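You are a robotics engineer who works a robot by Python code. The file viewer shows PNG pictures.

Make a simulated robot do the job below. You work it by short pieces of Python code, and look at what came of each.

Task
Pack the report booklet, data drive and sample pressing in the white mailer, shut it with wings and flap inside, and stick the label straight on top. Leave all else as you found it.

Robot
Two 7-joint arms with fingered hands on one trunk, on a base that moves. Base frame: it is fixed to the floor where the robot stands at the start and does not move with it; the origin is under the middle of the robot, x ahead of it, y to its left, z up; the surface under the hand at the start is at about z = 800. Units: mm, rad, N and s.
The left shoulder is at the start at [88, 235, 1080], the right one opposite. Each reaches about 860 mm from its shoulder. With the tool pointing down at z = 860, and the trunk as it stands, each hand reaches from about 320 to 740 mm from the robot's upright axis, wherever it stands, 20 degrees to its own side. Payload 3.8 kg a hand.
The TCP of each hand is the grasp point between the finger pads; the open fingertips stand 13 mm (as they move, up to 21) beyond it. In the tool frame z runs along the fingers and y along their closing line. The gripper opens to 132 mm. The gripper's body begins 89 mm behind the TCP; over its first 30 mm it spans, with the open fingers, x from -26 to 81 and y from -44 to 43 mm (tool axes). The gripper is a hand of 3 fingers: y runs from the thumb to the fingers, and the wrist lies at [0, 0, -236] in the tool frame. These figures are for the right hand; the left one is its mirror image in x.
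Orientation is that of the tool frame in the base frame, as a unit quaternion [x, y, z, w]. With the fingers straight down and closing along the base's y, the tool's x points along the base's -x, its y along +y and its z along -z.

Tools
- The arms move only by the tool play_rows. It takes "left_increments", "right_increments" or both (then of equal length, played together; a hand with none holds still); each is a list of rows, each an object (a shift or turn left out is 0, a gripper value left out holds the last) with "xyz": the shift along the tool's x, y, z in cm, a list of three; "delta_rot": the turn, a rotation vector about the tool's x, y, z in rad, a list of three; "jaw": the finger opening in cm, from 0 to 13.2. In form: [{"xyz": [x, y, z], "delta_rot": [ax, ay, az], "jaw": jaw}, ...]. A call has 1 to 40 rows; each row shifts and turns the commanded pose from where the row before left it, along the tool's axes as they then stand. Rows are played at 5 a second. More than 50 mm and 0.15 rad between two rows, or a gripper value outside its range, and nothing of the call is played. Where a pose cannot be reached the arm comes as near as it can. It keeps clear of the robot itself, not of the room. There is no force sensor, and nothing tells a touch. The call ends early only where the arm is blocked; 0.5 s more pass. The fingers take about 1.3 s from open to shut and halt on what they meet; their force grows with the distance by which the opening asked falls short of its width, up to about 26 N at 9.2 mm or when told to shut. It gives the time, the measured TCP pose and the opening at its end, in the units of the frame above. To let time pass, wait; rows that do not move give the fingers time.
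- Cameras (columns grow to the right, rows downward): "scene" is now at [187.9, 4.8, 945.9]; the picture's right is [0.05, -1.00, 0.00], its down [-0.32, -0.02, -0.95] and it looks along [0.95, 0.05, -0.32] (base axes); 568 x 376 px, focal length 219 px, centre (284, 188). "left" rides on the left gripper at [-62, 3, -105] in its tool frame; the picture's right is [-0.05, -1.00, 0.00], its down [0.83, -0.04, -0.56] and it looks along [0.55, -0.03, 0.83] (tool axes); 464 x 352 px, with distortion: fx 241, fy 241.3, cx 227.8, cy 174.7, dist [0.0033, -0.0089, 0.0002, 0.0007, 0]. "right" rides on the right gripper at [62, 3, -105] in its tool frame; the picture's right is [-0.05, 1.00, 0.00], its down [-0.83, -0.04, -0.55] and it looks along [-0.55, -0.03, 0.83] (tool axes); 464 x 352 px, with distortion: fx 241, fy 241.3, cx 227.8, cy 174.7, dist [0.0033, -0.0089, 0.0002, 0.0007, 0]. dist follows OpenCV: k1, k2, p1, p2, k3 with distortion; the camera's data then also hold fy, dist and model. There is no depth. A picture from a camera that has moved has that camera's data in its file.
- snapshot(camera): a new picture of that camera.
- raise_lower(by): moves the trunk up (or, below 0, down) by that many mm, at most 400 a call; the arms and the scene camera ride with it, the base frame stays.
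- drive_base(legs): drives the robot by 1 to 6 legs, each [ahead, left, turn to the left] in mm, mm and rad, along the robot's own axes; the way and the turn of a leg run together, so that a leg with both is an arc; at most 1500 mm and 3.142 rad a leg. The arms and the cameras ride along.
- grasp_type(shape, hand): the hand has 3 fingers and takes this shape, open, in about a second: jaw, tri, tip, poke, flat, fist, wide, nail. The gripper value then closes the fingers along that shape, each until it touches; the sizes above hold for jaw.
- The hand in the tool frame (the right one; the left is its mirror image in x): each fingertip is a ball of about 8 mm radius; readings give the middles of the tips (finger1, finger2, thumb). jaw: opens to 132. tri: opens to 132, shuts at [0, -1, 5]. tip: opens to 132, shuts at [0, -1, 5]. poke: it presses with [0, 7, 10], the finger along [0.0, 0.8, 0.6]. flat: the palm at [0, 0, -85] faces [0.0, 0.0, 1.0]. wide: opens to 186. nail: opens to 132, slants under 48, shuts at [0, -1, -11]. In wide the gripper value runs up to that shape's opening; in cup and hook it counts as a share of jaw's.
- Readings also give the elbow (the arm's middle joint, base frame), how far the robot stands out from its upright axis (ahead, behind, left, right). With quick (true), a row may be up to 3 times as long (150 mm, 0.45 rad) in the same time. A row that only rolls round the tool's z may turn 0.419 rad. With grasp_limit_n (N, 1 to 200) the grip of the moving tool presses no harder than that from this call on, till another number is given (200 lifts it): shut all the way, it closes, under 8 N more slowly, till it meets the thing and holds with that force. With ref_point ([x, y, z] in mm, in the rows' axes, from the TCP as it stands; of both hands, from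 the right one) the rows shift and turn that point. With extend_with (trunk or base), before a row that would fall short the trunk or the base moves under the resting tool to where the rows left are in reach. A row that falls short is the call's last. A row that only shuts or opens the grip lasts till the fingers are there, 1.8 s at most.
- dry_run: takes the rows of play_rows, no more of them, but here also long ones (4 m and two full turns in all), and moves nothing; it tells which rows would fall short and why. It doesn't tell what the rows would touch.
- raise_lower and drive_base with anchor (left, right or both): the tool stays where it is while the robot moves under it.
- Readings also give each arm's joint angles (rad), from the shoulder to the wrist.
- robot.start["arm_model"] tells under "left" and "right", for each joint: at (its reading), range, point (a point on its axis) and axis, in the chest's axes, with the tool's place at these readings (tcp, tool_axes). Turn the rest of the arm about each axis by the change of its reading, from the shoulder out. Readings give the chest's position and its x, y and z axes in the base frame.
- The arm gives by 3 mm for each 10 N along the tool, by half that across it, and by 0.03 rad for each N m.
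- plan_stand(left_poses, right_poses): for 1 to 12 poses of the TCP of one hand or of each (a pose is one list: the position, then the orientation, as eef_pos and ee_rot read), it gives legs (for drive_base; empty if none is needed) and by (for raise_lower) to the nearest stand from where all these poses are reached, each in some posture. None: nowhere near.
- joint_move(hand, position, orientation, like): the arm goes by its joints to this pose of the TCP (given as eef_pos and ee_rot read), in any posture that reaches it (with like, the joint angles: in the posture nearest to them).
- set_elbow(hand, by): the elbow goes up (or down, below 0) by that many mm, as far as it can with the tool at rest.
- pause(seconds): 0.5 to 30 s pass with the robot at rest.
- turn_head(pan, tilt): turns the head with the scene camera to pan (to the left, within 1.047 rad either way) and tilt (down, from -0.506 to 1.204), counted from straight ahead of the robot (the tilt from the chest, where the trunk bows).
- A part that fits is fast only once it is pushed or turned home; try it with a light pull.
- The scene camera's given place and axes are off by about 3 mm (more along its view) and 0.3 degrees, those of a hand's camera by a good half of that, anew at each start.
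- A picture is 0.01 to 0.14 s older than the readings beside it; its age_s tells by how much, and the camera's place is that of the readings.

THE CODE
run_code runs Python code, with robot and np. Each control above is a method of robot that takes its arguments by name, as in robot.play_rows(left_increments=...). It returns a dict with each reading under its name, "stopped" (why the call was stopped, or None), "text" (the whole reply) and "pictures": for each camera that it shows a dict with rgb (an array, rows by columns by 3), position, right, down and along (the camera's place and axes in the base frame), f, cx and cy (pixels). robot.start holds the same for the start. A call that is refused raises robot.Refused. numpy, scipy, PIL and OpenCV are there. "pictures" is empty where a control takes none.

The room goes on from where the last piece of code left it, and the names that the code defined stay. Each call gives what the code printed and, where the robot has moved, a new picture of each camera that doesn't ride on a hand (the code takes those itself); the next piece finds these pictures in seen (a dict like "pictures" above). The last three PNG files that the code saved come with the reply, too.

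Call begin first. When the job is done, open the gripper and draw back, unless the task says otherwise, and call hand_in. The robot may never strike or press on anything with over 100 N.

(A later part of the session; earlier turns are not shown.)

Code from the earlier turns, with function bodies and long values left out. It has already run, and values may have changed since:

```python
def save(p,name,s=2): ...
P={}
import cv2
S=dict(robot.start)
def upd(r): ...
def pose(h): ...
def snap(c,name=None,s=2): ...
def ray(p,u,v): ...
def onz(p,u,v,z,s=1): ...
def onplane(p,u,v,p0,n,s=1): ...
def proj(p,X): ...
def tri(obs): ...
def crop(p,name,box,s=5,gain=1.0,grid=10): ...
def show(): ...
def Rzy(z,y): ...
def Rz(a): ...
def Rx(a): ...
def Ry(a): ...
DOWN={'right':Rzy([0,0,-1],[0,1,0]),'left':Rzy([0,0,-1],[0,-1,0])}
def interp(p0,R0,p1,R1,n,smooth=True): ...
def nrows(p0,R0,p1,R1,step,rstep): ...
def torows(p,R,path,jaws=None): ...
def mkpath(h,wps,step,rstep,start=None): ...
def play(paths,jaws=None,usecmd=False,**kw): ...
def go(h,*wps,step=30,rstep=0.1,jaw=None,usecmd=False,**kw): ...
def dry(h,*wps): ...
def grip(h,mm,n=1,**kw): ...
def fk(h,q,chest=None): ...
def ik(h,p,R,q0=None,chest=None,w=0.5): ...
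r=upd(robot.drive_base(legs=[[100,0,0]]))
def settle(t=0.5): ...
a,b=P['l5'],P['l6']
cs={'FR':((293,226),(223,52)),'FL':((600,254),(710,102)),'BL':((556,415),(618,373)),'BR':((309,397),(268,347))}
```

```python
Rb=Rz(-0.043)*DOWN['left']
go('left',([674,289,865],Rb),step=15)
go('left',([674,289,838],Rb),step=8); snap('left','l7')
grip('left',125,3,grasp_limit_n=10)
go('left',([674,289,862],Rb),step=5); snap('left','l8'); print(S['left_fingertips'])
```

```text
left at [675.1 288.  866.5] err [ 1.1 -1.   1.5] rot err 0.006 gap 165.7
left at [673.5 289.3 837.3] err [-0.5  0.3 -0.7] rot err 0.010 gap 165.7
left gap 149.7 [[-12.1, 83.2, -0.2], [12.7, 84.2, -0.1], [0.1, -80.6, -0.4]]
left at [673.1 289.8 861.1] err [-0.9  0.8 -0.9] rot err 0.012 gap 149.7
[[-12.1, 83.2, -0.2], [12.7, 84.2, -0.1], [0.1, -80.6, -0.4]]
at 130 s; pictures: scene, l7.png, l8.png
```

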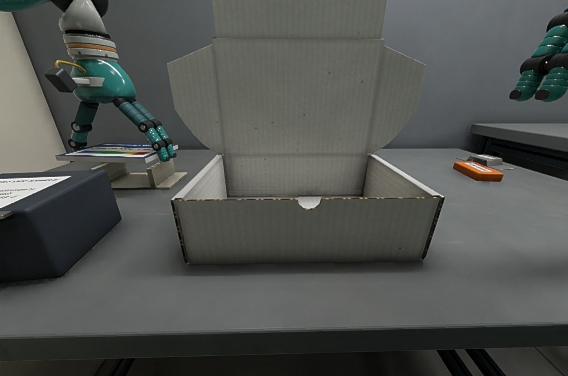

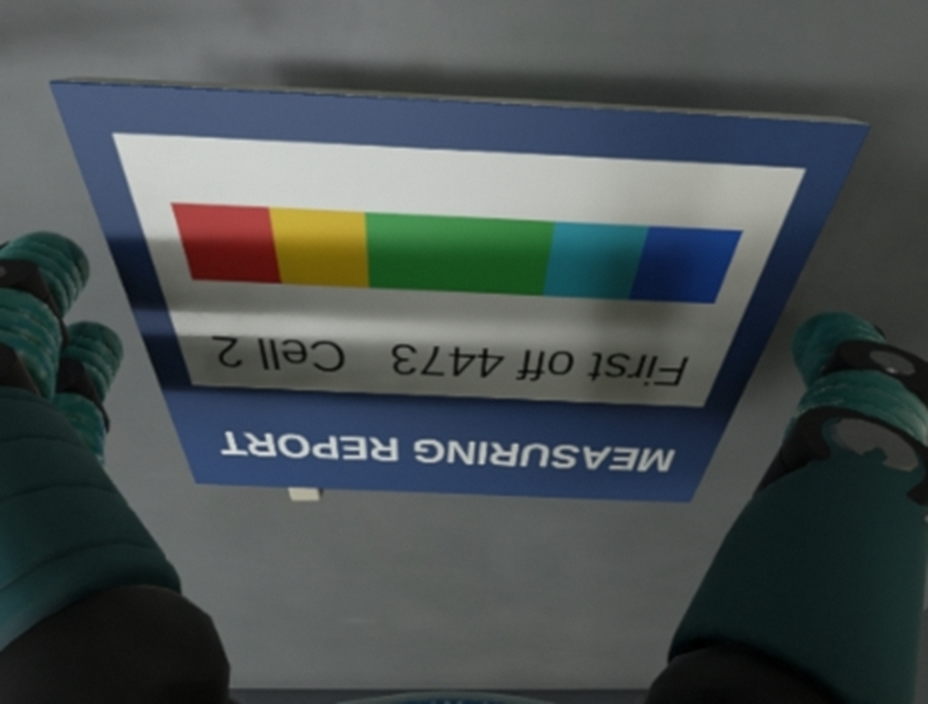

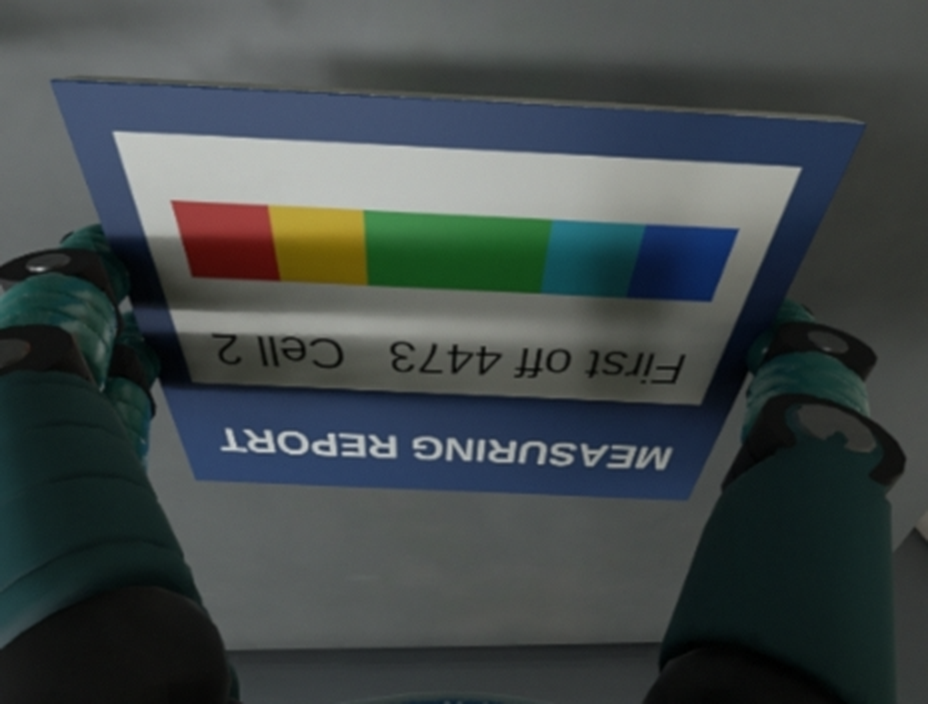

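```python
Rp=Rz(0.027)*DOWN['left']
go('left',([674,295,930],Rb),([530,285,935],Rp),([530,-23,935],Rp),([542,-23,900],Rp),step=20); settle(); snap('left','l9'); show()
```

```text
left at [544.5 -22.9 899.7] err [ 2.5  0.1 -0.3] rot err 0.007 gap 149.6
left [544.4 -22.6 899.8] x [ 1.     0.026 -0.006] y [ 0.026 -1.     0.004] z [-0.006 -0.004 -1.   ] gap 149.6 q [1.92, 0.62, -1.164, 1.721, 1.59, -1.682, -0.028]
right [ 496.  -300.9  969.2] x [-1.  0.  0.] y [0. 1. 0.] z [ 0.  0. -1.] gap 131.8 q [1.286, 1.503, -0.407, 2.147, 1.808, -1.885, -0.553]
t 137.1 base [95.4, -1.2, 0.004] trunk [-394.0, 87.0]
at 137 s; pictures: scene, l9.png
```

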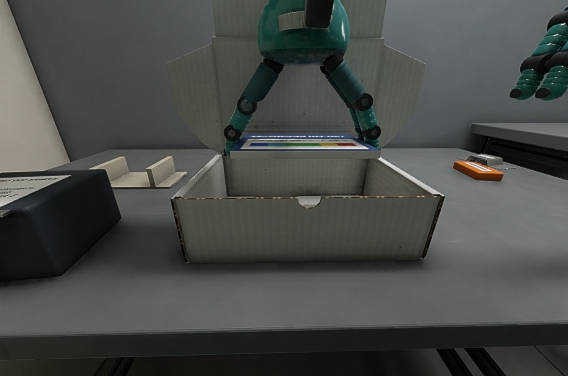

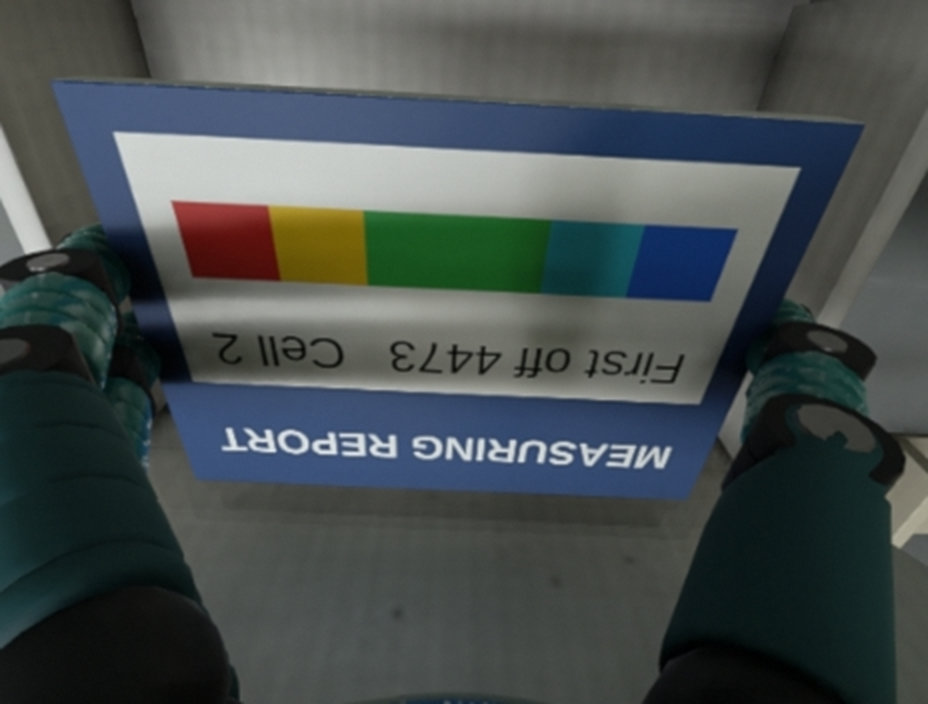

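```python
go('left',([546,-23,830],Rp),step=12); go('left',([546,-23,813],Rp),step=4)
for j in (152,158,166): grip('left',j,2)
snap('left','l10')
go('left',([544,-23,900],Rp),step=15); settle(); snap('left','l11')
```

```text
left at [544.7 -23.6 832.7] err [-1.3 -0.6  2.7] rot err 0.005 gap 150.5
left at [548.1 -22.9 812.5] err [ 2.1  0.1 -0.5] rot err 0.005 gap 150.5
left gap 153.2 [[-12.1, 83.2, -0.2], [12.0, 83.0, 0.1], [-0.3, -83.3, -1.2]]
left gap 155.2 [[-12.0, 87.5, -2.0], [12.8, 87.2, -3.7], [0.2, -87.8, -2.8]]
left gap 165.2 [[-11.9, 90.9, -5.4], [12.2, 90.5, -5.8], [-0.4, -91.8, -6.6]]
left at [544.4 -26.4 899.4] err [ 0.4 -3.4 -0.6] rot err 0.008 gap 165.2
at 145 s; pictures: scene, l10.png, l11.png
```

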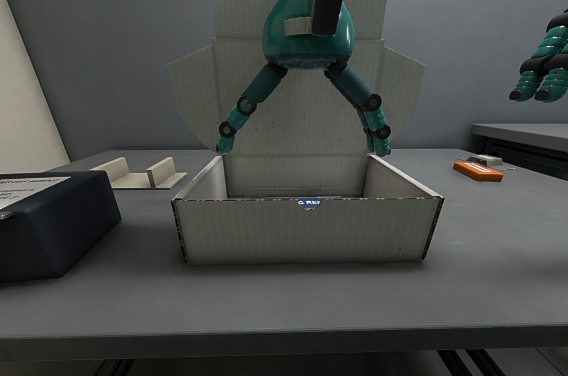

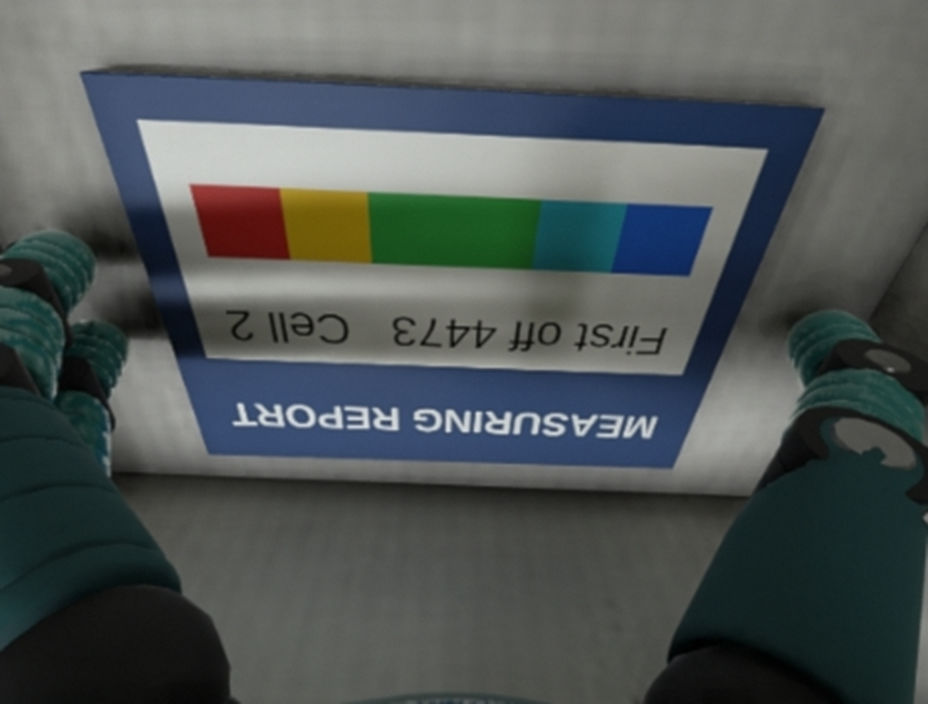

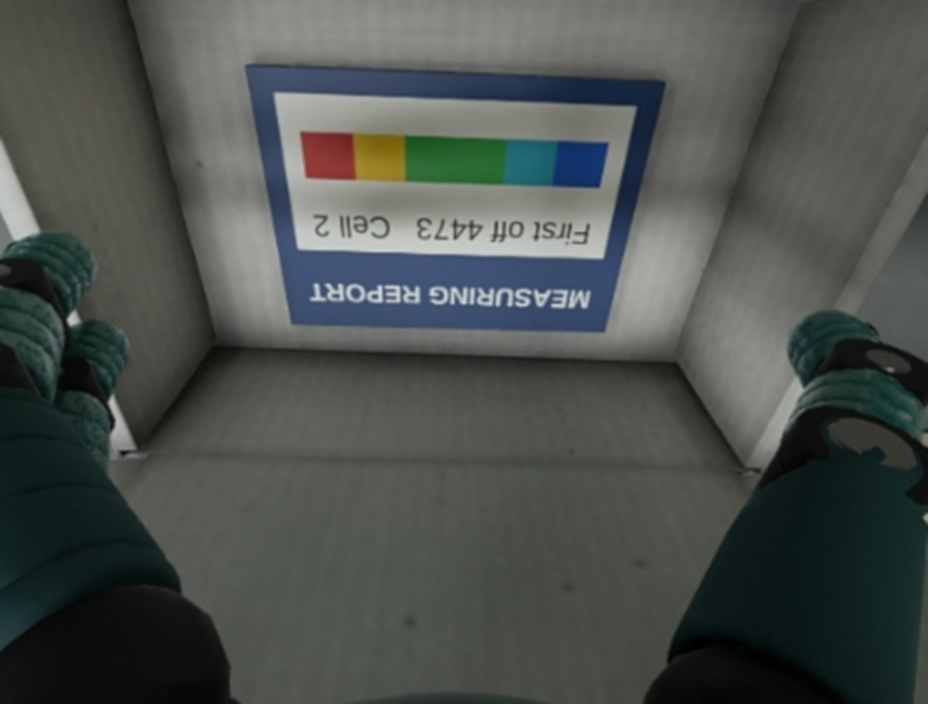

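```python
go('left',([530,-23,960],Rp),([470,250,980],DOWN['left']))
Rl=Rzy([-0.15,-0.45,-1],[-1,0.5,0])
print(Rl.as_matrix())
dry('left',([430,300,980],Rl))
go('left',([430,300,980],Rl)); settle(); snap('left','l12'); show()
```

```text
left at [468.3 250.2 980.2] err [-1.7  0.2  0.2] rot err 0.009 gap 165.2
[[-0.405 -0.904 -0.136]
 [-0.81   0.423 -0.407]
 [ 0.425 -0.055 -0.904]]
every row is in reach
left fingertips at the last pose, as now bent (base frame): [[354.0, 353.0, 976.0], [345.0, 334.0, 986.0], [515.0, 266.0, 991.0]]
left at [430.9 302.7 978.8] err [ 0.9  2.7 -1.2] rot err 0.006 gap 165.2
left [431.  302.8 979.1] x [-0.406 -0.811  0.42 ] y [-0.903  0.425 -0.053] z [-0.136 -0.401 -0.906] gap 165.2 q [0.707, 1.295, 0.339, 2.122, 2.068, -1.997, -2.608]
right [ 496.3 -299.6  969.9] x [-1.  0.  0.] y [0. 1. 0.] z [ 0.  0. -1.] gap 131.8 q [1.295, 1.513, -0.428, 2.149, 1.812, -1.871, -0.559]
t 154.0 base [95.4, -1.2, 0.004] trunk [-394.0, 87.0]
at 154 s; pictures: scene, l12.png
```

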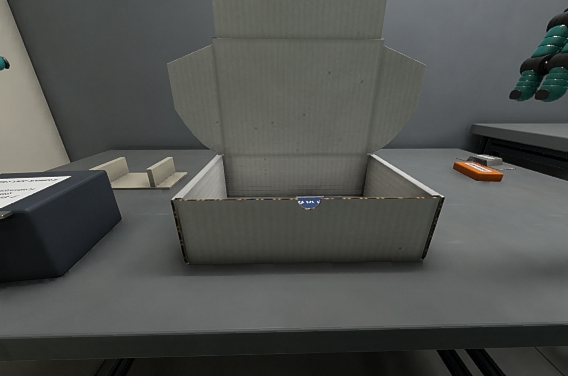

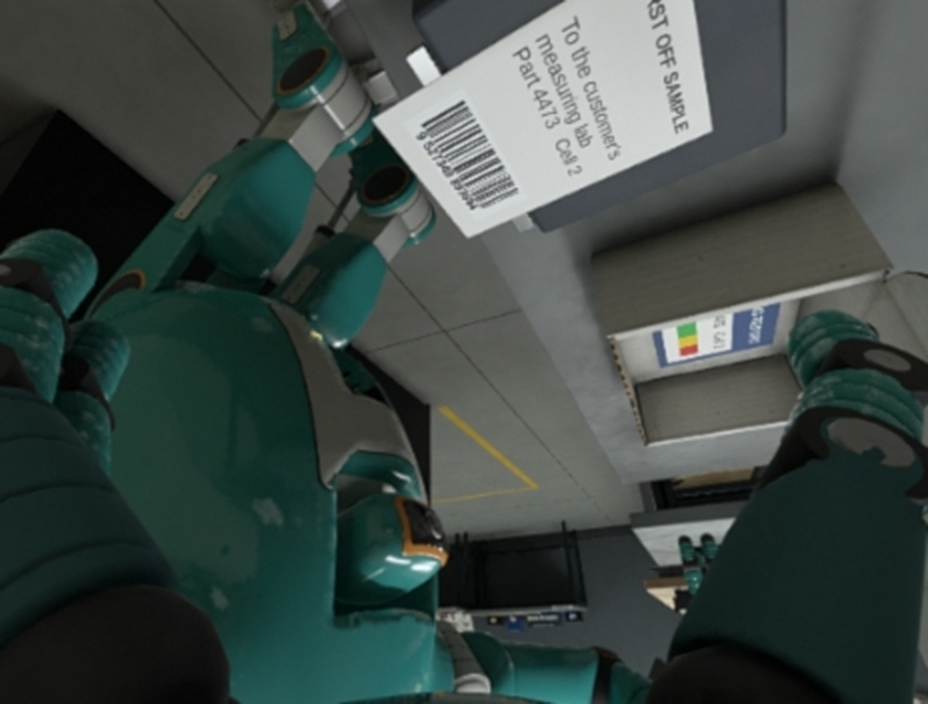

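```python
p=P['l12']
for uv in [(447,555),(428,490),(400,415),(365,370),(345,345)]: print(onplane(p,*uv,[0,0,0],[0,1,0],2))
print('knee',onplane(p,378,110,[0,100,0],[0,1,0],2),onplane(p,435,220,[0,-100,0],[0,1,0],2))
go('left',([440,270,980],DOWN['left']))
upd(robot.grasp_type(shape='jaw',hand='left'))
c0=np.array(S['chest position']);A0=np.array(S['chest axes']).T
for dx,dy in((0,0),(50,-150),(60,-250)):
    for tgt,t in (([745,-425,812],0),([745,-425,900],0),([860,-530,812],0),([860,-530,880],0),([860,-530,812],0.3)):
        q,e,er=ik('right',np.array(tgt,float),Ry(-t)*DOWN['right'],chest=(c0+[dx,dy,0],A0)); print(dx,dy,tgt,t,q,round(e,1),round(er,3))
show()
```

```text
[295.768   0.    985.1  ]
[278.271   0.    929.058]
[246.939   0.    849.643]
[200.924   0.    786.698]
[170.488   0.    745.934]
knee [257.792 100.    485.106] [ 242.454 -100.     476.771]
left at [440.2 270.4 981.3] err [0.2 0.4 1.3] rot err 0.006 gap 165.2
0 0 [745, -425, 812] 0 [ 1.557  0.994 -0.855  0.745  1.312 -1.592 -1.515] 0.0 0.0
0 0 [745, -425, 900] 0 [ 1.695  1.044 -0.848  0.759  1.316 -1.746 -1.51 ] 0.0 0.0
0 0 [860, -530, 812] 0 [ 1.766  0.881 -1.473  0.19   1.805 -1.277 -1.879] 75.7 0.192
0 0 [860, -530, 880] 0 [ 1.869  0.912 -1.478  0.19   1.77  -1.376 -1.881] 73.8 0.191
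0 0 [860, -530, 812] 0.3 [ 1.726  0.909 -1.466  0.19   1.939 -1.074 -1.947] 38.3 0.09
50 -150 [745, -425, 812] 0 [ 1.453  0.991 -0.823  1.35   1.31  -1.678 -0.963] 0.0 0.0
50 -150 [745, -425, 900] 0 [ 1.586  1.03  -0.779  1.358  1.383 -1.834 -0.947] 0.0 0.0
50 -150 [860, -530, 812] 0 [ 1.824  0.708 -1.422  0.191  1.729 -1.432 -1.697] 16.1 0.042
50 -150 [860, -530, 880] 0 [ 1.928  0.739 -1.418  0.191  1.703 -1.542 -1.699] 14.8 0.039
50 -150 [860, -530, 812] 0.3 [ 1.507  0.979 -0.825  0.91   1.226 -1.313 -1.356] 0.0 0.0
60 -250 [745, -425, 812] 0 [ 1.527  0.828 -0.882  1.397  1.278 -1.708 -0.753] 0.0 0.0
60 -250 [745, -425, 900] 0 [ 1.659  0.863 -0.832  1.406  1.37  -1.853 -0.731] 0.0 0.0
60 -250 [860, -530, 812] 0 [ 1.837  0.552 -1.056  0.195  1.35  -1.508 -1.543] 0.8 0.002
60 -250 [860, -530, 880] 0 [ 1.906  0.619 -0.969  0.296  1.269 -1.642 -1.496] 0.0 0.0
60 -250 [860, -530, 812] 0.3 [ 1.521  0.905 -0.865  1.12   1.143 -1.371 -1.078] 0.0 0.0
left [440.1 270.5 981.3] x [ 1.     0.002 -0.   ] y [ 0.002 -1.     0.006] z [ 0.    -0.006 -1.   ] gap 131.2 q [0.312, 2.328, 0.332, 2.272, 2.241, -1.222, -0.724]
right [ 496.3 -299.7  969.9] x [-1.  0.  0.] y [0. 1. 0.] z [ 0.  0. -1.] gap 131.8 q [1.288, 1.506, -0.412, 2.149, 1.81, -1.881, -0.555]
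t 159.5 base [95.4, -1.2, 0.004] trunk [-394.0, 87.0]
at 159 s; pictures: scene
```

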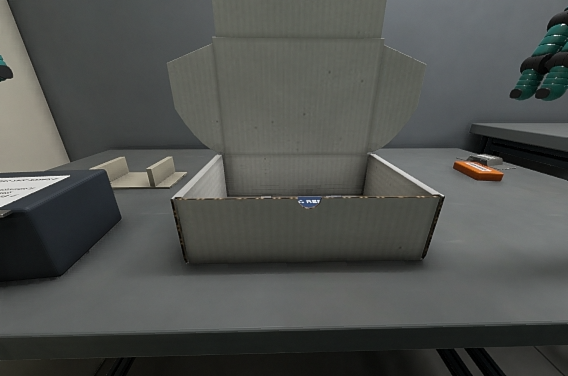

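```python
print(S['left_elbow'],S['stands out'])
go('left',([420,290,1000],DOWN['left']))
r=upd(robot.set_elbow(hand='left',by=-100)); print(S['left_elbow'],S['left_joint angles'],S['stands out'])
r=upd(robot.drive_base(legs=[[0,-200,0],[90,0,0]])); show()
upd(robot.turn_head(pan=-0.1,tilt=0.4))
go('right',([660,-450,960],DOWN['right'])); settle(); snap('right','r1')
go('right',([770,-470,920],DOWN['right'])); settle(); snap('right','r2')
```

```text
[234.2, 472.7, 1302.3] [450.0, 280.0, 547.0, 596.0]
left at [420.  289.6 999.4] err [ 0.  -0.4 -0.6] rot err 0.003 gap 131.4
[247.2, 530.9, 1202.2] [-0.901, 2.0, 1.754, 2.265, 2.03, -1.646, -0.543] [450.0, 280.0, 600.0, 596.0]
left [507.6  92.9 998.1] x [ 1.     0.002 -0.002] y [ 0.002 -1.    -0.004] z [-0.002  0.004 -1.   ] gap 131.3 q [-0.899, 2.0, 1.751, 2.267, 2.028, -1.646, -0.543]
right [ 586.3 -498.6  969.6] x [-1.    -0.002 -0.   ] y [-0.002  1.     0.   ] z [ 0.  0. -1.] gap 131.8 q [1.297, 1.508, -0.407, 2.147, 1.815, -1.887, -0.553]
t 166.8 base [183.7, -201.9, 0.005] trunk [-391.0, 90.0]
right at [ 657.3 -445.8  958.6] err [-2.7  4.2 -1.4] rot err 0.003 gap 131.8
right at [ 770.1 -473.5  921. ] err [ 0.1 -3.5  1. ] rot err 0.006 gap 131.8
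at 171 s; pictures: scene, r1.png, r2.png
```

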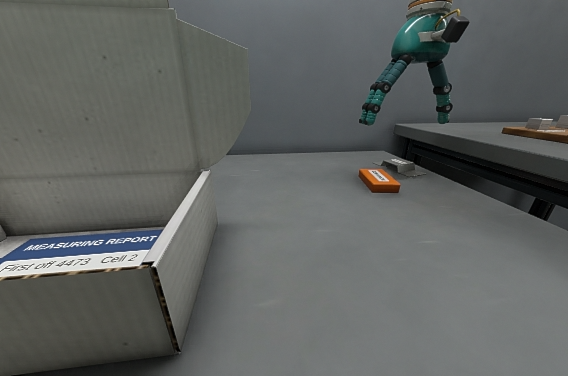

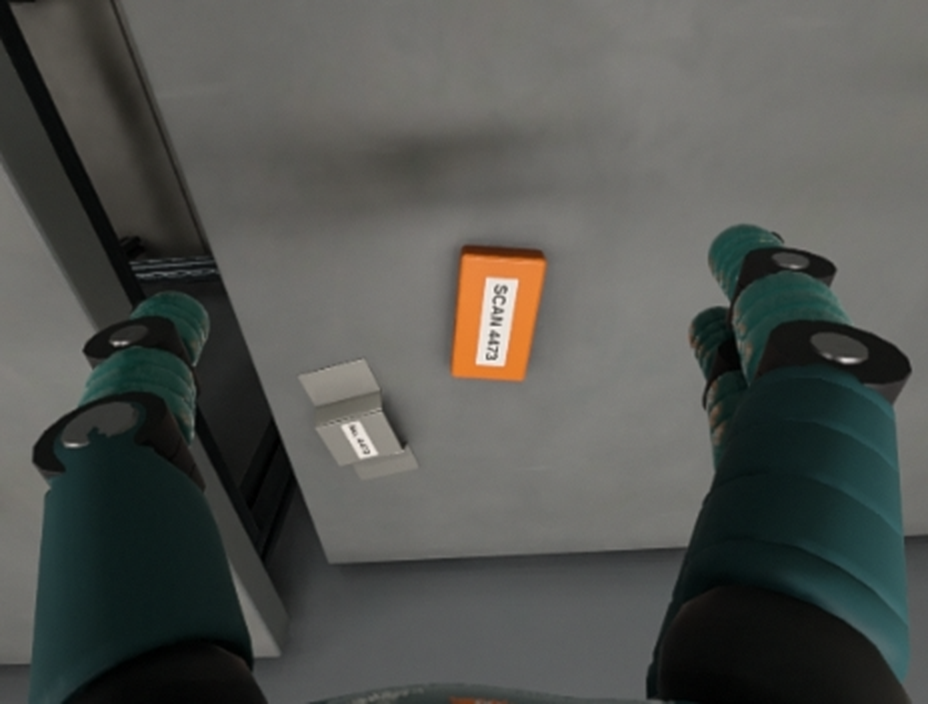

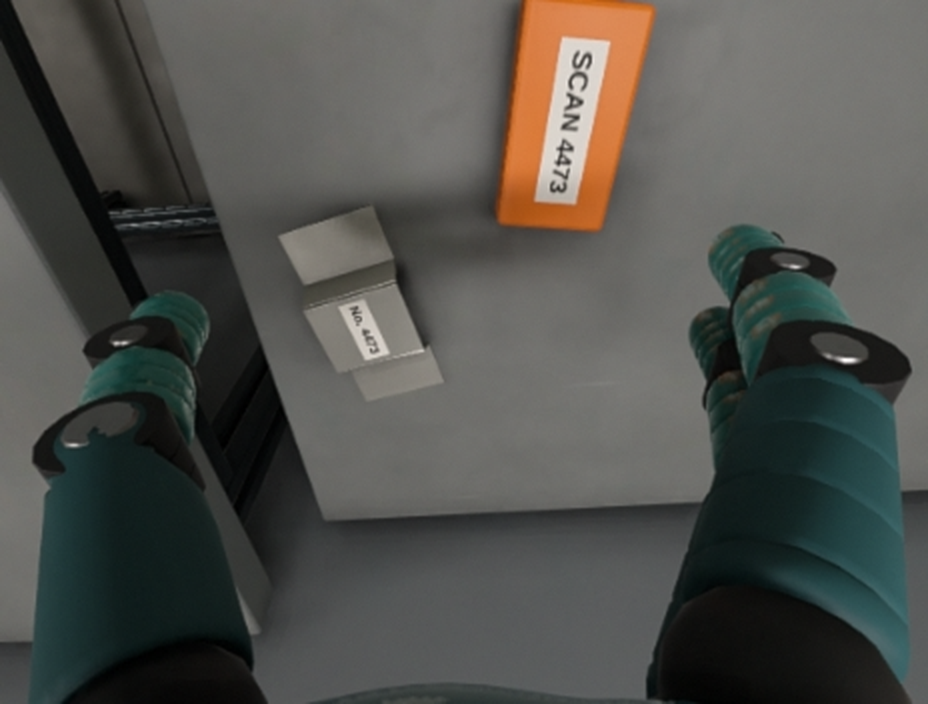

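```python
a,b=P['r1'],P['r2']
for k,(p1,p2) in {'dr BR':((451,377),(497,222)),'dr BL':((524,381),(602,231)),'dr lab FR':((486,278),(561,37)),'dr lab FL':((518,279),(610,41)),'dr lab BR':((475,365),(535,201)),'dr lab BL':((503,367),(576,205)),
 'pr flange FR':((299,375),(278,237)),'pr flange FL':((365,359),(374,206)),'pr flange BL':((418,467),(444,382)),'pr flange BR':((363,479),(366,401)),
 'pr top FR':((315,425),(304,309)),'pr top FL':((381,408),(397,283)),'pr top BL':((404,451),(425,351)),'pr top BR':((338,466),(338,373)),'table corner':((330,562),(325,520))}.items():
    print(k,tri([(a,*p1,2),(b,*p2,2)]))
for uv in [(461,254),(547,259),(451,377),(524,381)]: print(onz(a,*uv,816,2))
crop(b,'a',(120,85,240,215),7,1.3)
crop(seen['scene'],'b',(350,145,440,200),10,1.4)
```

```text
dr BR (array([ 779.214, -455.357,  819.903]), [0.6, 0.6])
dr BL (array([ 785.731, -408.95 ,  818.803]), [0.7, 0.7])
dr lab FR (array([ 712.541, -432.242,  818.598]), [0.6, 0.6])
dr lab FL (array([ 714.572, -414.266,  817.625]), [0.7, 0.7])
dr lab BR (array([ 770.539, -439.631,  820.37 ]), [1.0, 1.0])
dr lab BL (array([ 772.932, -422.227,  820.538]), [1.1, 1.1])
pr flange FR (array([ 790.29 , -561.989,  795.615]), [0.2, 0.2])
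pr flange FL (array([ 775.278, -511.87 ,  801.482]), [1.0, 1.0])
pr flange BL (array([ 878.792, -485.827,  802.404]), [1.5, 1.5])
pr flange BR (array([ 896.83 , -534.068,  795.932]), [0.2, 0.2])
pr top FR (array([ 823.129, -553.199,  810.74 ]), [1.0, 1.0])
pr top FL (array([ 811.022, -504.673,  809.848]), [1.4, 1.4])
pr top BL (array([ 850.053, -493.346,  812.729]), [0.8, 0.8])
pr top BR (array([ 861.599, -542.805,  813.939]), [1.6, 1.6])
table corner (array([1017.641, -585.525,  790.405]), [0.7, 0.7])
[ 698.584 -446.094  816.   ]
[ 703.818 -399.116  816.   ]
[ 781.907 -456.109  816.   ]
[ 787.433 -409.234  816.   ]
at 171 s; pictures: a.png, b.png
```

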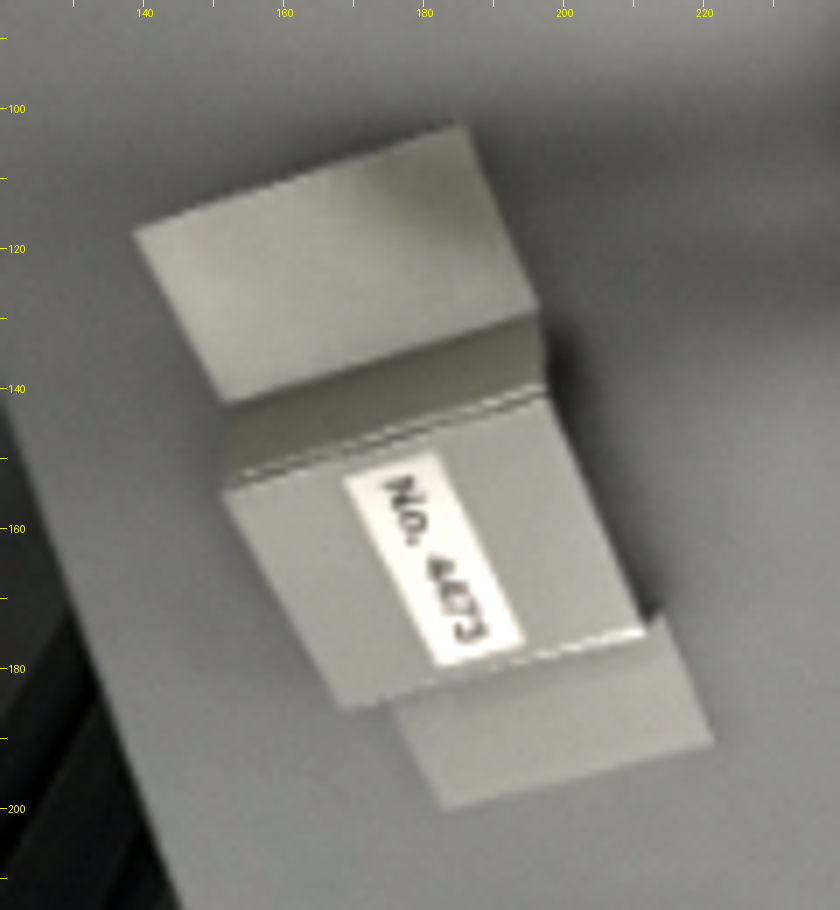

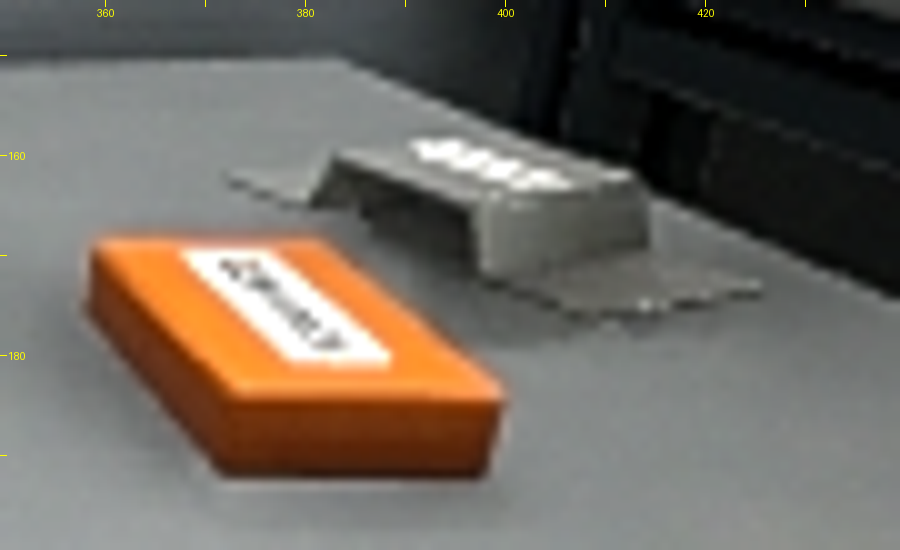

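```python
Rd=Rz(-0.118)*DOWN['right']
go('right',([743,-428,870],Rd),jaw=75,step=20); settle(); p=snap('right','r3'); show()
def cornersmask(p,mask,z):
    cs,_=cv2.findContours(mask.astype(np.uint8),cv2.RETR_EXTERNAL,cv2.CHAIN_APPROX_NONE); c=max(cs,key=cv2.contourArea)[:,0,:]
    W=np.array([onz(p,u,v,z)[:2] for u,v in c],np.float32); return cv2.minAreaRect(W)
im=p['rgb'].astype(int); print(cornersmask(p,(im[...,0]>150)&(im[...,0]-im[...,2]>80),816))
```

```text
right at [ 744.  -429.5  870. ] err [ 1.  -1.5  0. ] rot err 0.009 gap 83.7
left [506.6  91.9 999.2] x [1.    0.002 0.   ] y [ 0.002 -1.    -0.004] z [-0.     0.004 -1.   ] gap 131.3 q [-0.915, 2.002, 1.759, 2.267, 2.025, -1.644, -0.543]
right [ 744.  -429.3  869.8] x [-0.992  0.126 -0.   ] y [ 0.126  0.992 -0.002] z [-0.    -0.002 -1.   ] gap 73.2 q [1.595, 1.08, -0.942, 1.58, 1.473, -1.709, -0.611]
t 173.3 base [184.1, -201.9, 0.005] trunk [-391.0, 90.0]
((724.330810546875, -423.98992919921875), (46.792236328125, 46.21072769165039), 83.27951049804688)
at 173 s; pictures: scene, r3.png
```

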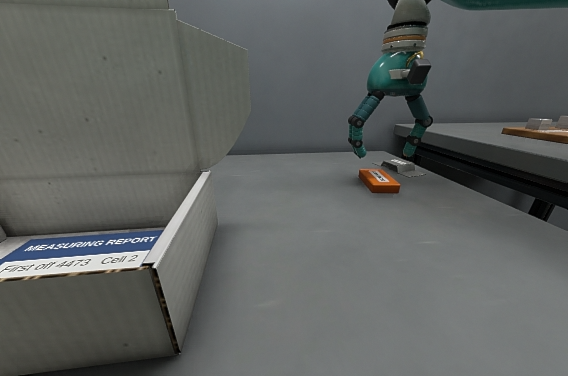

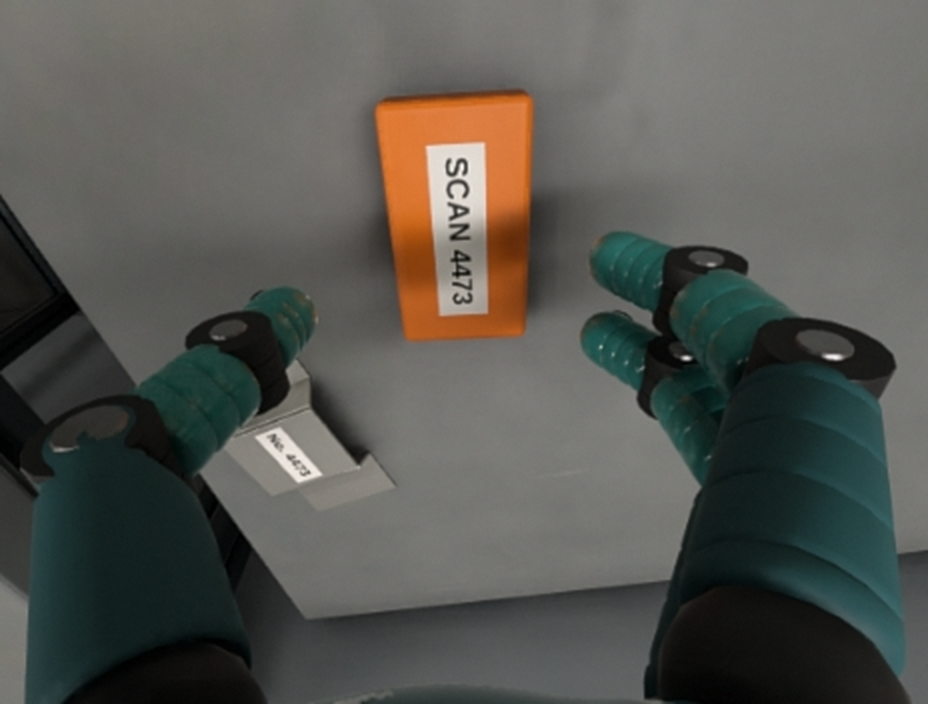

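```python
print([onz(p,*uv,816,2) for uv in [(377,105),(533,96),(525,335),(404,341)]])
go('right',([743,-427,816.5],Rd),step=10)
grip('right',30,3,grasp_limit_n=12)
go('right',([743,-427,860],Rd),step=8); snap('right','r4')
```

```text
[array([ 699.334, -443.486,  816.   ]), array([ 705.061, -397.857,  816.   ]), array([ 786.988, -408.122,  816.   ]), array([ 781.521, -455.035,  816.   ])]
right at [ 744.4 -423.9  816.6] err [1.4 3.1 0.1] rot err 0.006 gap 74.6
right gap 43.6 [[11.4, 30.0, 4.5], [-11.6, 29.1, 4.4], [0.3, -29.8, 3.5]]
right at [ 743.5 -427.1  859.3] err [ 0.5 -0.1 -0.7] rot err 0.007 gap 43.4
at 178 s; pictures: scene, r4.png
```

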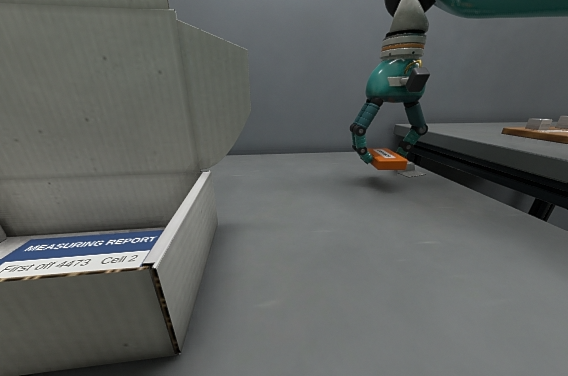

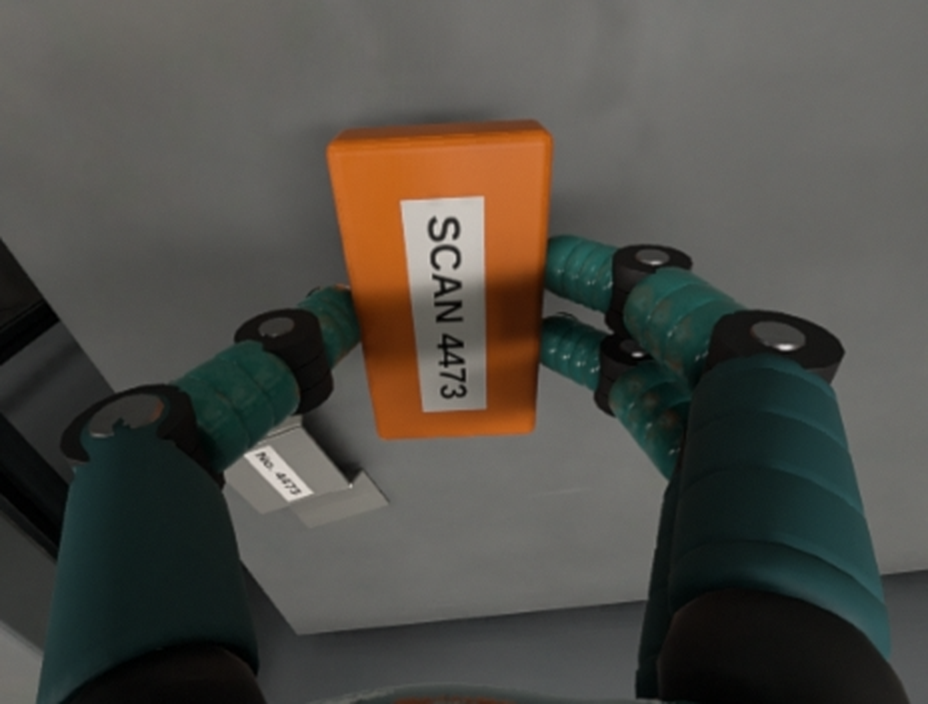

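```python
dry('left',([440,260,1000],DOWN['left']))
go('left',([440,260,1000],DOWN['left'])); print(S['left_elbow'])
Rp=Rz(0.027)*DOWN['right']
dry('right',([743,-427,930],Rd),([540,-350,930],Rp),([540,18,930],Rp),([546,18,828],Rp))
go('right',([743,-427,930],Rd),([540,-350,930],Rp),([535,18,930],Rp),([546,18,880],Rp),step=25); 
upd(robot.turn_head(pan=0.6,tilt=0.45)); snap('right','r5'); show()
```

```text
every row is in reach
left fingertips at the last pose, as now bent (base frame): [[428.0, 186.0, 995.0], [452.0, 186.0, 995.0], [440.0, 335.0, 996.0]]
left at [440.9 257.8 998.5] err [ 0.9 -2.2 -1.5] rot err 0.003 gap 131.3
[169.9, 358.1, 1154.6]
every row is in reach
right fingertips at the last pose, as now bent (base frame): [[532.0, 47.0, 823.0], [556.0, 48.0, 823.0], [546.0, -12.0, 824.0]]
right at [547.6  19.3 878.8] err [ 1.6  1.3 -1.2] rot err 0.005 gap 43.4
left [441.  257.5 998.5] x [1.    0.004 0.   ] y [ 0.004 -1.     0.   ] z [ 0.  0. -1.] gap 131.3 q [-0.838, 1.47, 1.621, 2.201, 1.939, -1.81, -1.127]
right [547.4  19.  879.2] x [-0.999 -0.032 -0.   ] y [-0.032  0.999  0.   ] z [ 0.  0. -1.] gap 43.4 q [2.105, 0.051, -1.262, 1.297, 1.576, -1.597, 0.091]
t 187.4 base [184.1, -201.9, 0.005] trunk [-391.0, 90.0]
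at 187 s; pictures: scene, r5.png
```

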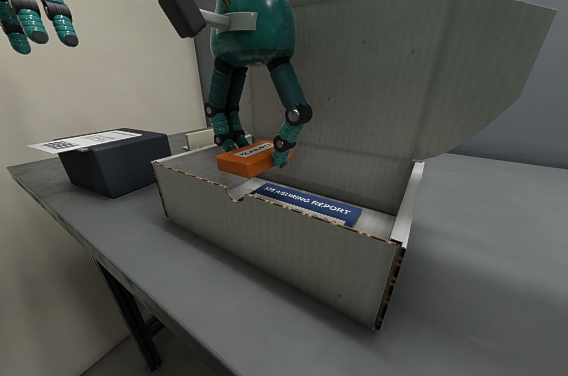

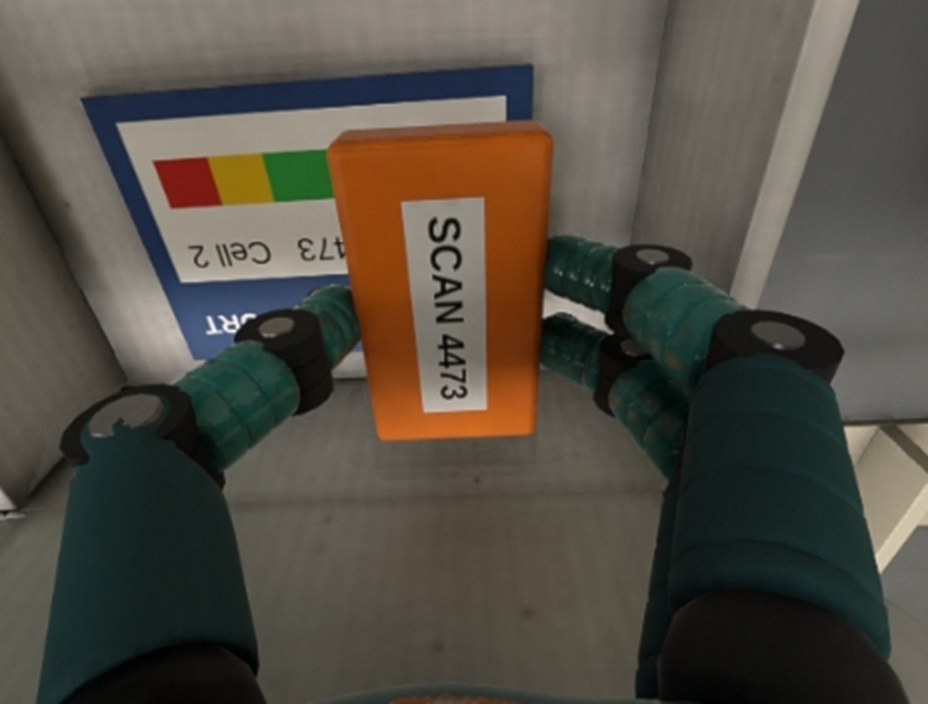

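```python
print([onz(P['r5'],*uv,810.5,2) for uv in [(82,98),(534,65)]])
go('right',([546,18,840],Rp),step=10); go('right',([546,18,827.5],Rp),step=4)
grip('right',58,3)
go('right',([543,15,930],Rp),step=15); settle(); snap('right','r6')
```

```text
[array([ 500.583, -100.805,  810.5  ]), array([494.891,  46.113, 810.5  ])]
right at [544.2  17.5 841.7] err [-1.8 -0.5  1.7] rot err 0.003 gap 43.3
right at [546.5  17.7 825.8] err [ 0.5 -0.3 -1.7] rot err 0.008 gap 43.3
right gap 57.4 [[11.9, 37.6, 4.6], [-12.4, 37.2, 4.5], [-0.2, -38.9, 3.9]]
right at [545.3  14.2 930.5] err [ 2.3 -0.8  0.5] rot err 0.005 gap 57.4
at 193 s; pictures: scene, r6.png
```

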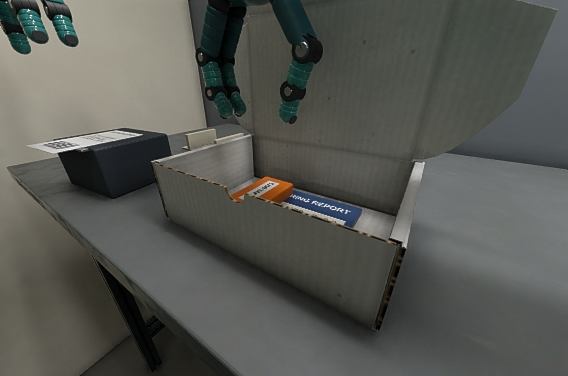

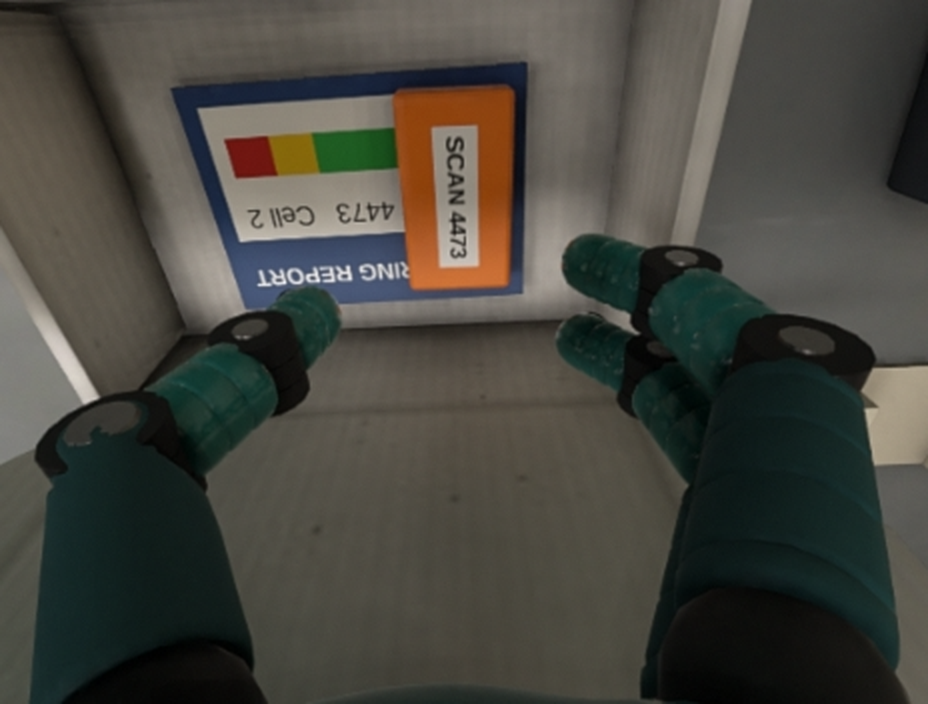

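```python
go('right',([535,-350,930],DOWN['right']),([740,-480,920],DOWN['right']))
upd(robot.turn_head(pan=-0.4,tilt=0.4))
for a in (0.25-np.pi/2,0.25+np.pi/2):
    R=Rz(a)*DOWN['right']; print(a,ik('right',np.array([833,-522,816.]),R))
    dry('right',([780,-500,900],Rz(a/2)*DOWN['right']),([833,-522,880],R),([833,-522,816],R))
show()
```

```text
right at [ 734.2 -482.8  924.1] err [-5.8 -2.8  4.1] rot err 0.006 gap 57.4
-1.3207963267948966 (array([ 1.651,  0.983, -1.086,  0.98 ,  1.464, -1.547,  0.105]), np.float64(0.0007963401437062193), np.float64(3.1297554217864456e-06))
every row is in reach
right fingertips at the last pose, as now bent (base frame): [[867.0, -500.0, 808.0], [873.0, -523.0, 808.0], [798.0, -530.0, 809.0]]
1.8207963267948966 (array([ 1.717,  1.031, -1.257,  1.043,  1.573, -1.467, -2.982]), np.float64(4.875520631162026), np.float64(0.018405928969759625))
right hand would fall short: row 3 (row 3: joint 7 at its end (1 is at the shoulder); short by 54.0 mm and 0.017 rad; another posture of the arm reaches the last pose; with extend_with the robot looks for a place from which the rows are in reach)
right fingertips at the last pose, as now bent (base frame): [[801.0, -541.0, 808.0], [796.0, -518.0, 808.0], [871.0, -511.0, 809.0]]
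left [440.9 257.5 998.6] x [1.    0.004 0.   ] y [ 0.004 -1.     0.   ] z [ 0.  0. -1.] gap 131.3 q [-0.836, 1.47, 1.623, 2.201, 1.941, -1.812, -1.127]
right [ 733.9 -482.8  924. ] x [-1.     0.002 -0.004] y [0.002 1.    0.002] z [ 0.004  0.002 -1.   ] gap 57.4 q [1.696, 1.271, -1.004, 1.613, 1.623, -1.714, -0.82]
t 199.9 base [184.1, -201.9, 0.005] trunk [-391.0, 90.0]
at 200 s; pictures: scene
```

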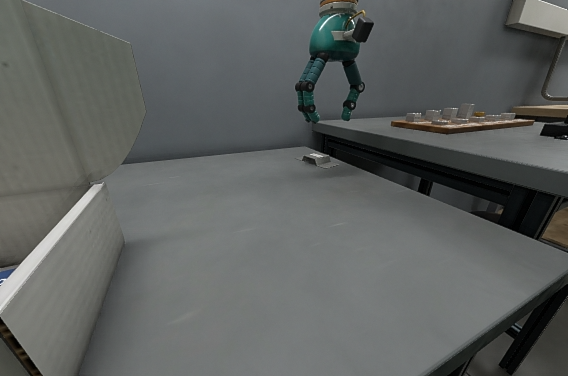

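```python
Rq=Rz(0.25-np.pi/2)*DOWN['right']
go('right',([833,-522,900],Rq),jaw=75); go('right',([833,-522,865],Rq),step=15); settle(); p=snap('right','r7'); show()
```

```text
right at [ 834.4 -520.2  895.9] err [ 1.4  1.8 -4.1] rot err 0.002 gap 74.2
right at [ 832.2 -523.2  866.6] err [-0.8 -1.2  1.6] rot err 0.001 gap 74.2
left [440.9 257.5 998.6] x [1.    0.004 0.002] y [ 0.004 -1.     0.   ] z [ 0.002  0.    -1.   ] gap 131.3 q [-0.84, 1.47, 1.614, 2.203, 1.936, -1.806, -1.127]
right [ 832.1 -523.3  866.8] x [-0.247  0.969 -0.003] y [ 0.969  0.247 -0.   ] z [ 0.    -0.003 -1.   ] gap 74.2 q [1.707, 1.009, -1.049, 0.997, 1.466, -1.641, 0.11]
t 204.6 base [184.1, -201.9, 0.005] trunk [-391.0, 90.0]
at 205 s; pictures: scene, r7.png
```

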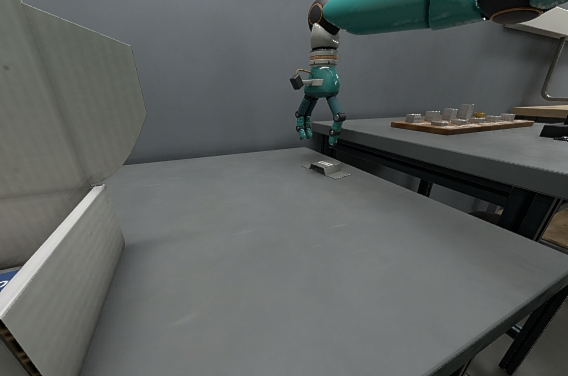

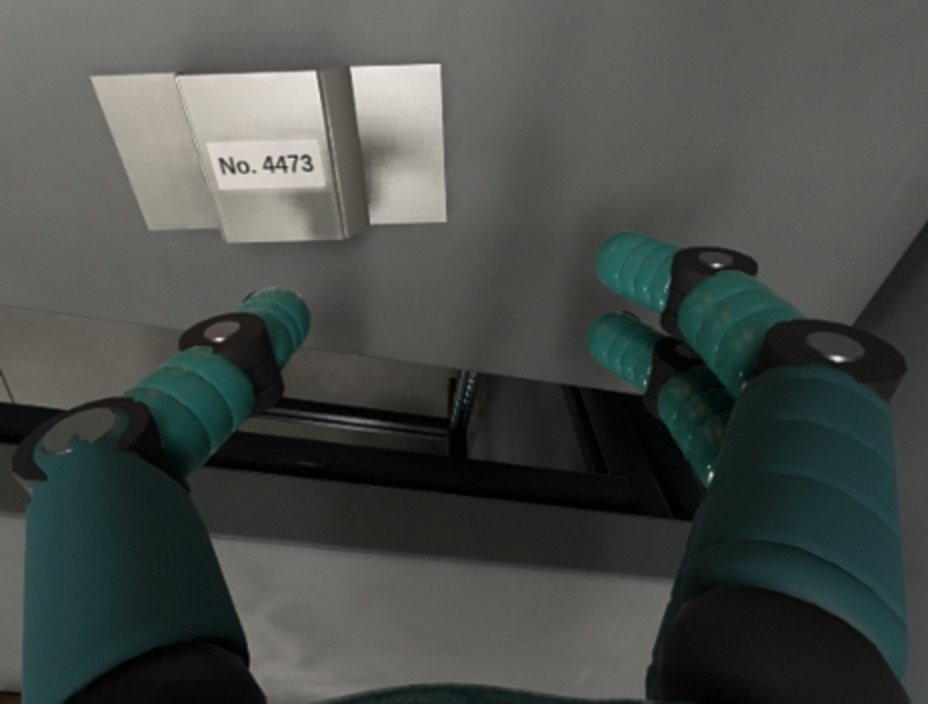

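```python
p=P['r7']
F=[onz(p,*uv,801.5,2) for uv in [(90,76),(441,64),(447,222),(149,230)]]; print(np.array(F),np.mean(F,0))
for z in (815,818,821): T=[onz(p,*uv,z,2) for uv in [(176,74),(318,70),(343,239),(226,242)]]; print(z,np.mean(T,0),np.linalg.norm(T[0]-T[3]),np.linalg.norm(T[0]-T[1]))
for nm,uv in (('r4',[(387,504),(311,528)]),('r3',[(396,487),(320,509)]),('r2',[(444,382),(366,401)]),('r1',[(418,467),(363,479)])): print(nm,[onz(P[nm],*x,801.5,2) for x in uv])
sc=seen['scene']; print(onz(sc,327,169,809),onz(sc,316,159,809))
upd(robot.pause(seconds=3)); q=snap('right','r8')
```

```text
[[ 712.832 -494.225  801.5  ]
 [ 817.38  -470.332  801.5  ]
 [ 828.271 -517.565  801.5  ]
 [ 723.671 -541.56   801.5  ]] [ 770.538 -505.921  801.5  ]
815 [ 770.109 -506.     815.   ] 49.143079166439556 39.91720169838717
818 [ 771.075 -505.121  818.   ] 48.1894618475565 39.14261175598634
821 [ 772.042 -504.242  821.   ] 47.23584452867347 38.36802181358571
r4 [array([ 880.651, -485.029,  801.5  ]), array([ 893.432, -530.896,  801.5  ])]
r3 [array([ 879.909, -484.484,  801.5  ]), array([ 890.282, -530.557,  801.5  ])]
r2 [array([ 880.116, -484.49 ,  801.5  ]), array([ 892.27 , -532.327,  801.5  ])]
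r1 [array([ 879.063, -487.35 ,  801.5  ]), array([ 890.56 , -532.365,  801.5  ])]
[ 761.332 -502.473  809.   ] [ 843.407 -522.307  809.   ]
at 208 s; pictures: scene, r8.png
```

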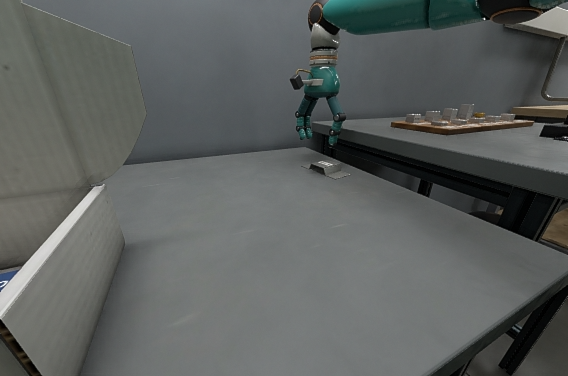

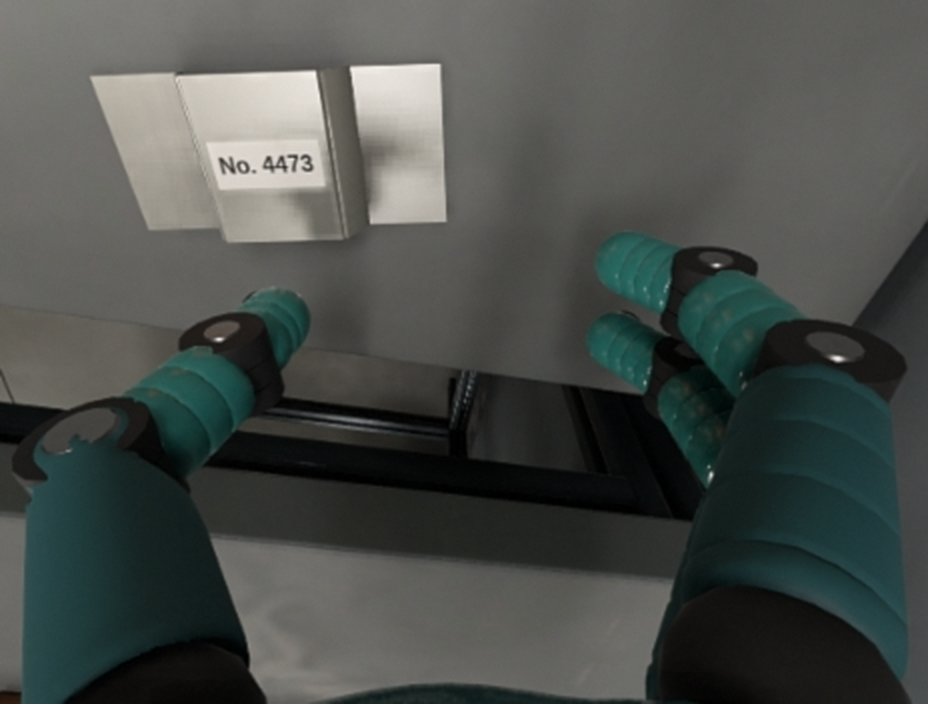

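```python
Rq=Rz(0.225-np.pi/2)*DOWN['right']
go('right',([771,-505.5,850],Rq),step=15,jaw=68); settle(); p=snap('right','r9')
```

```text
right at [ 771.4 -505.6  849.9] err [ 0.4 -0.1 -0.1] rot err 0.007 gap 67.6
at 209 s; pictures: scene, r9.png
```

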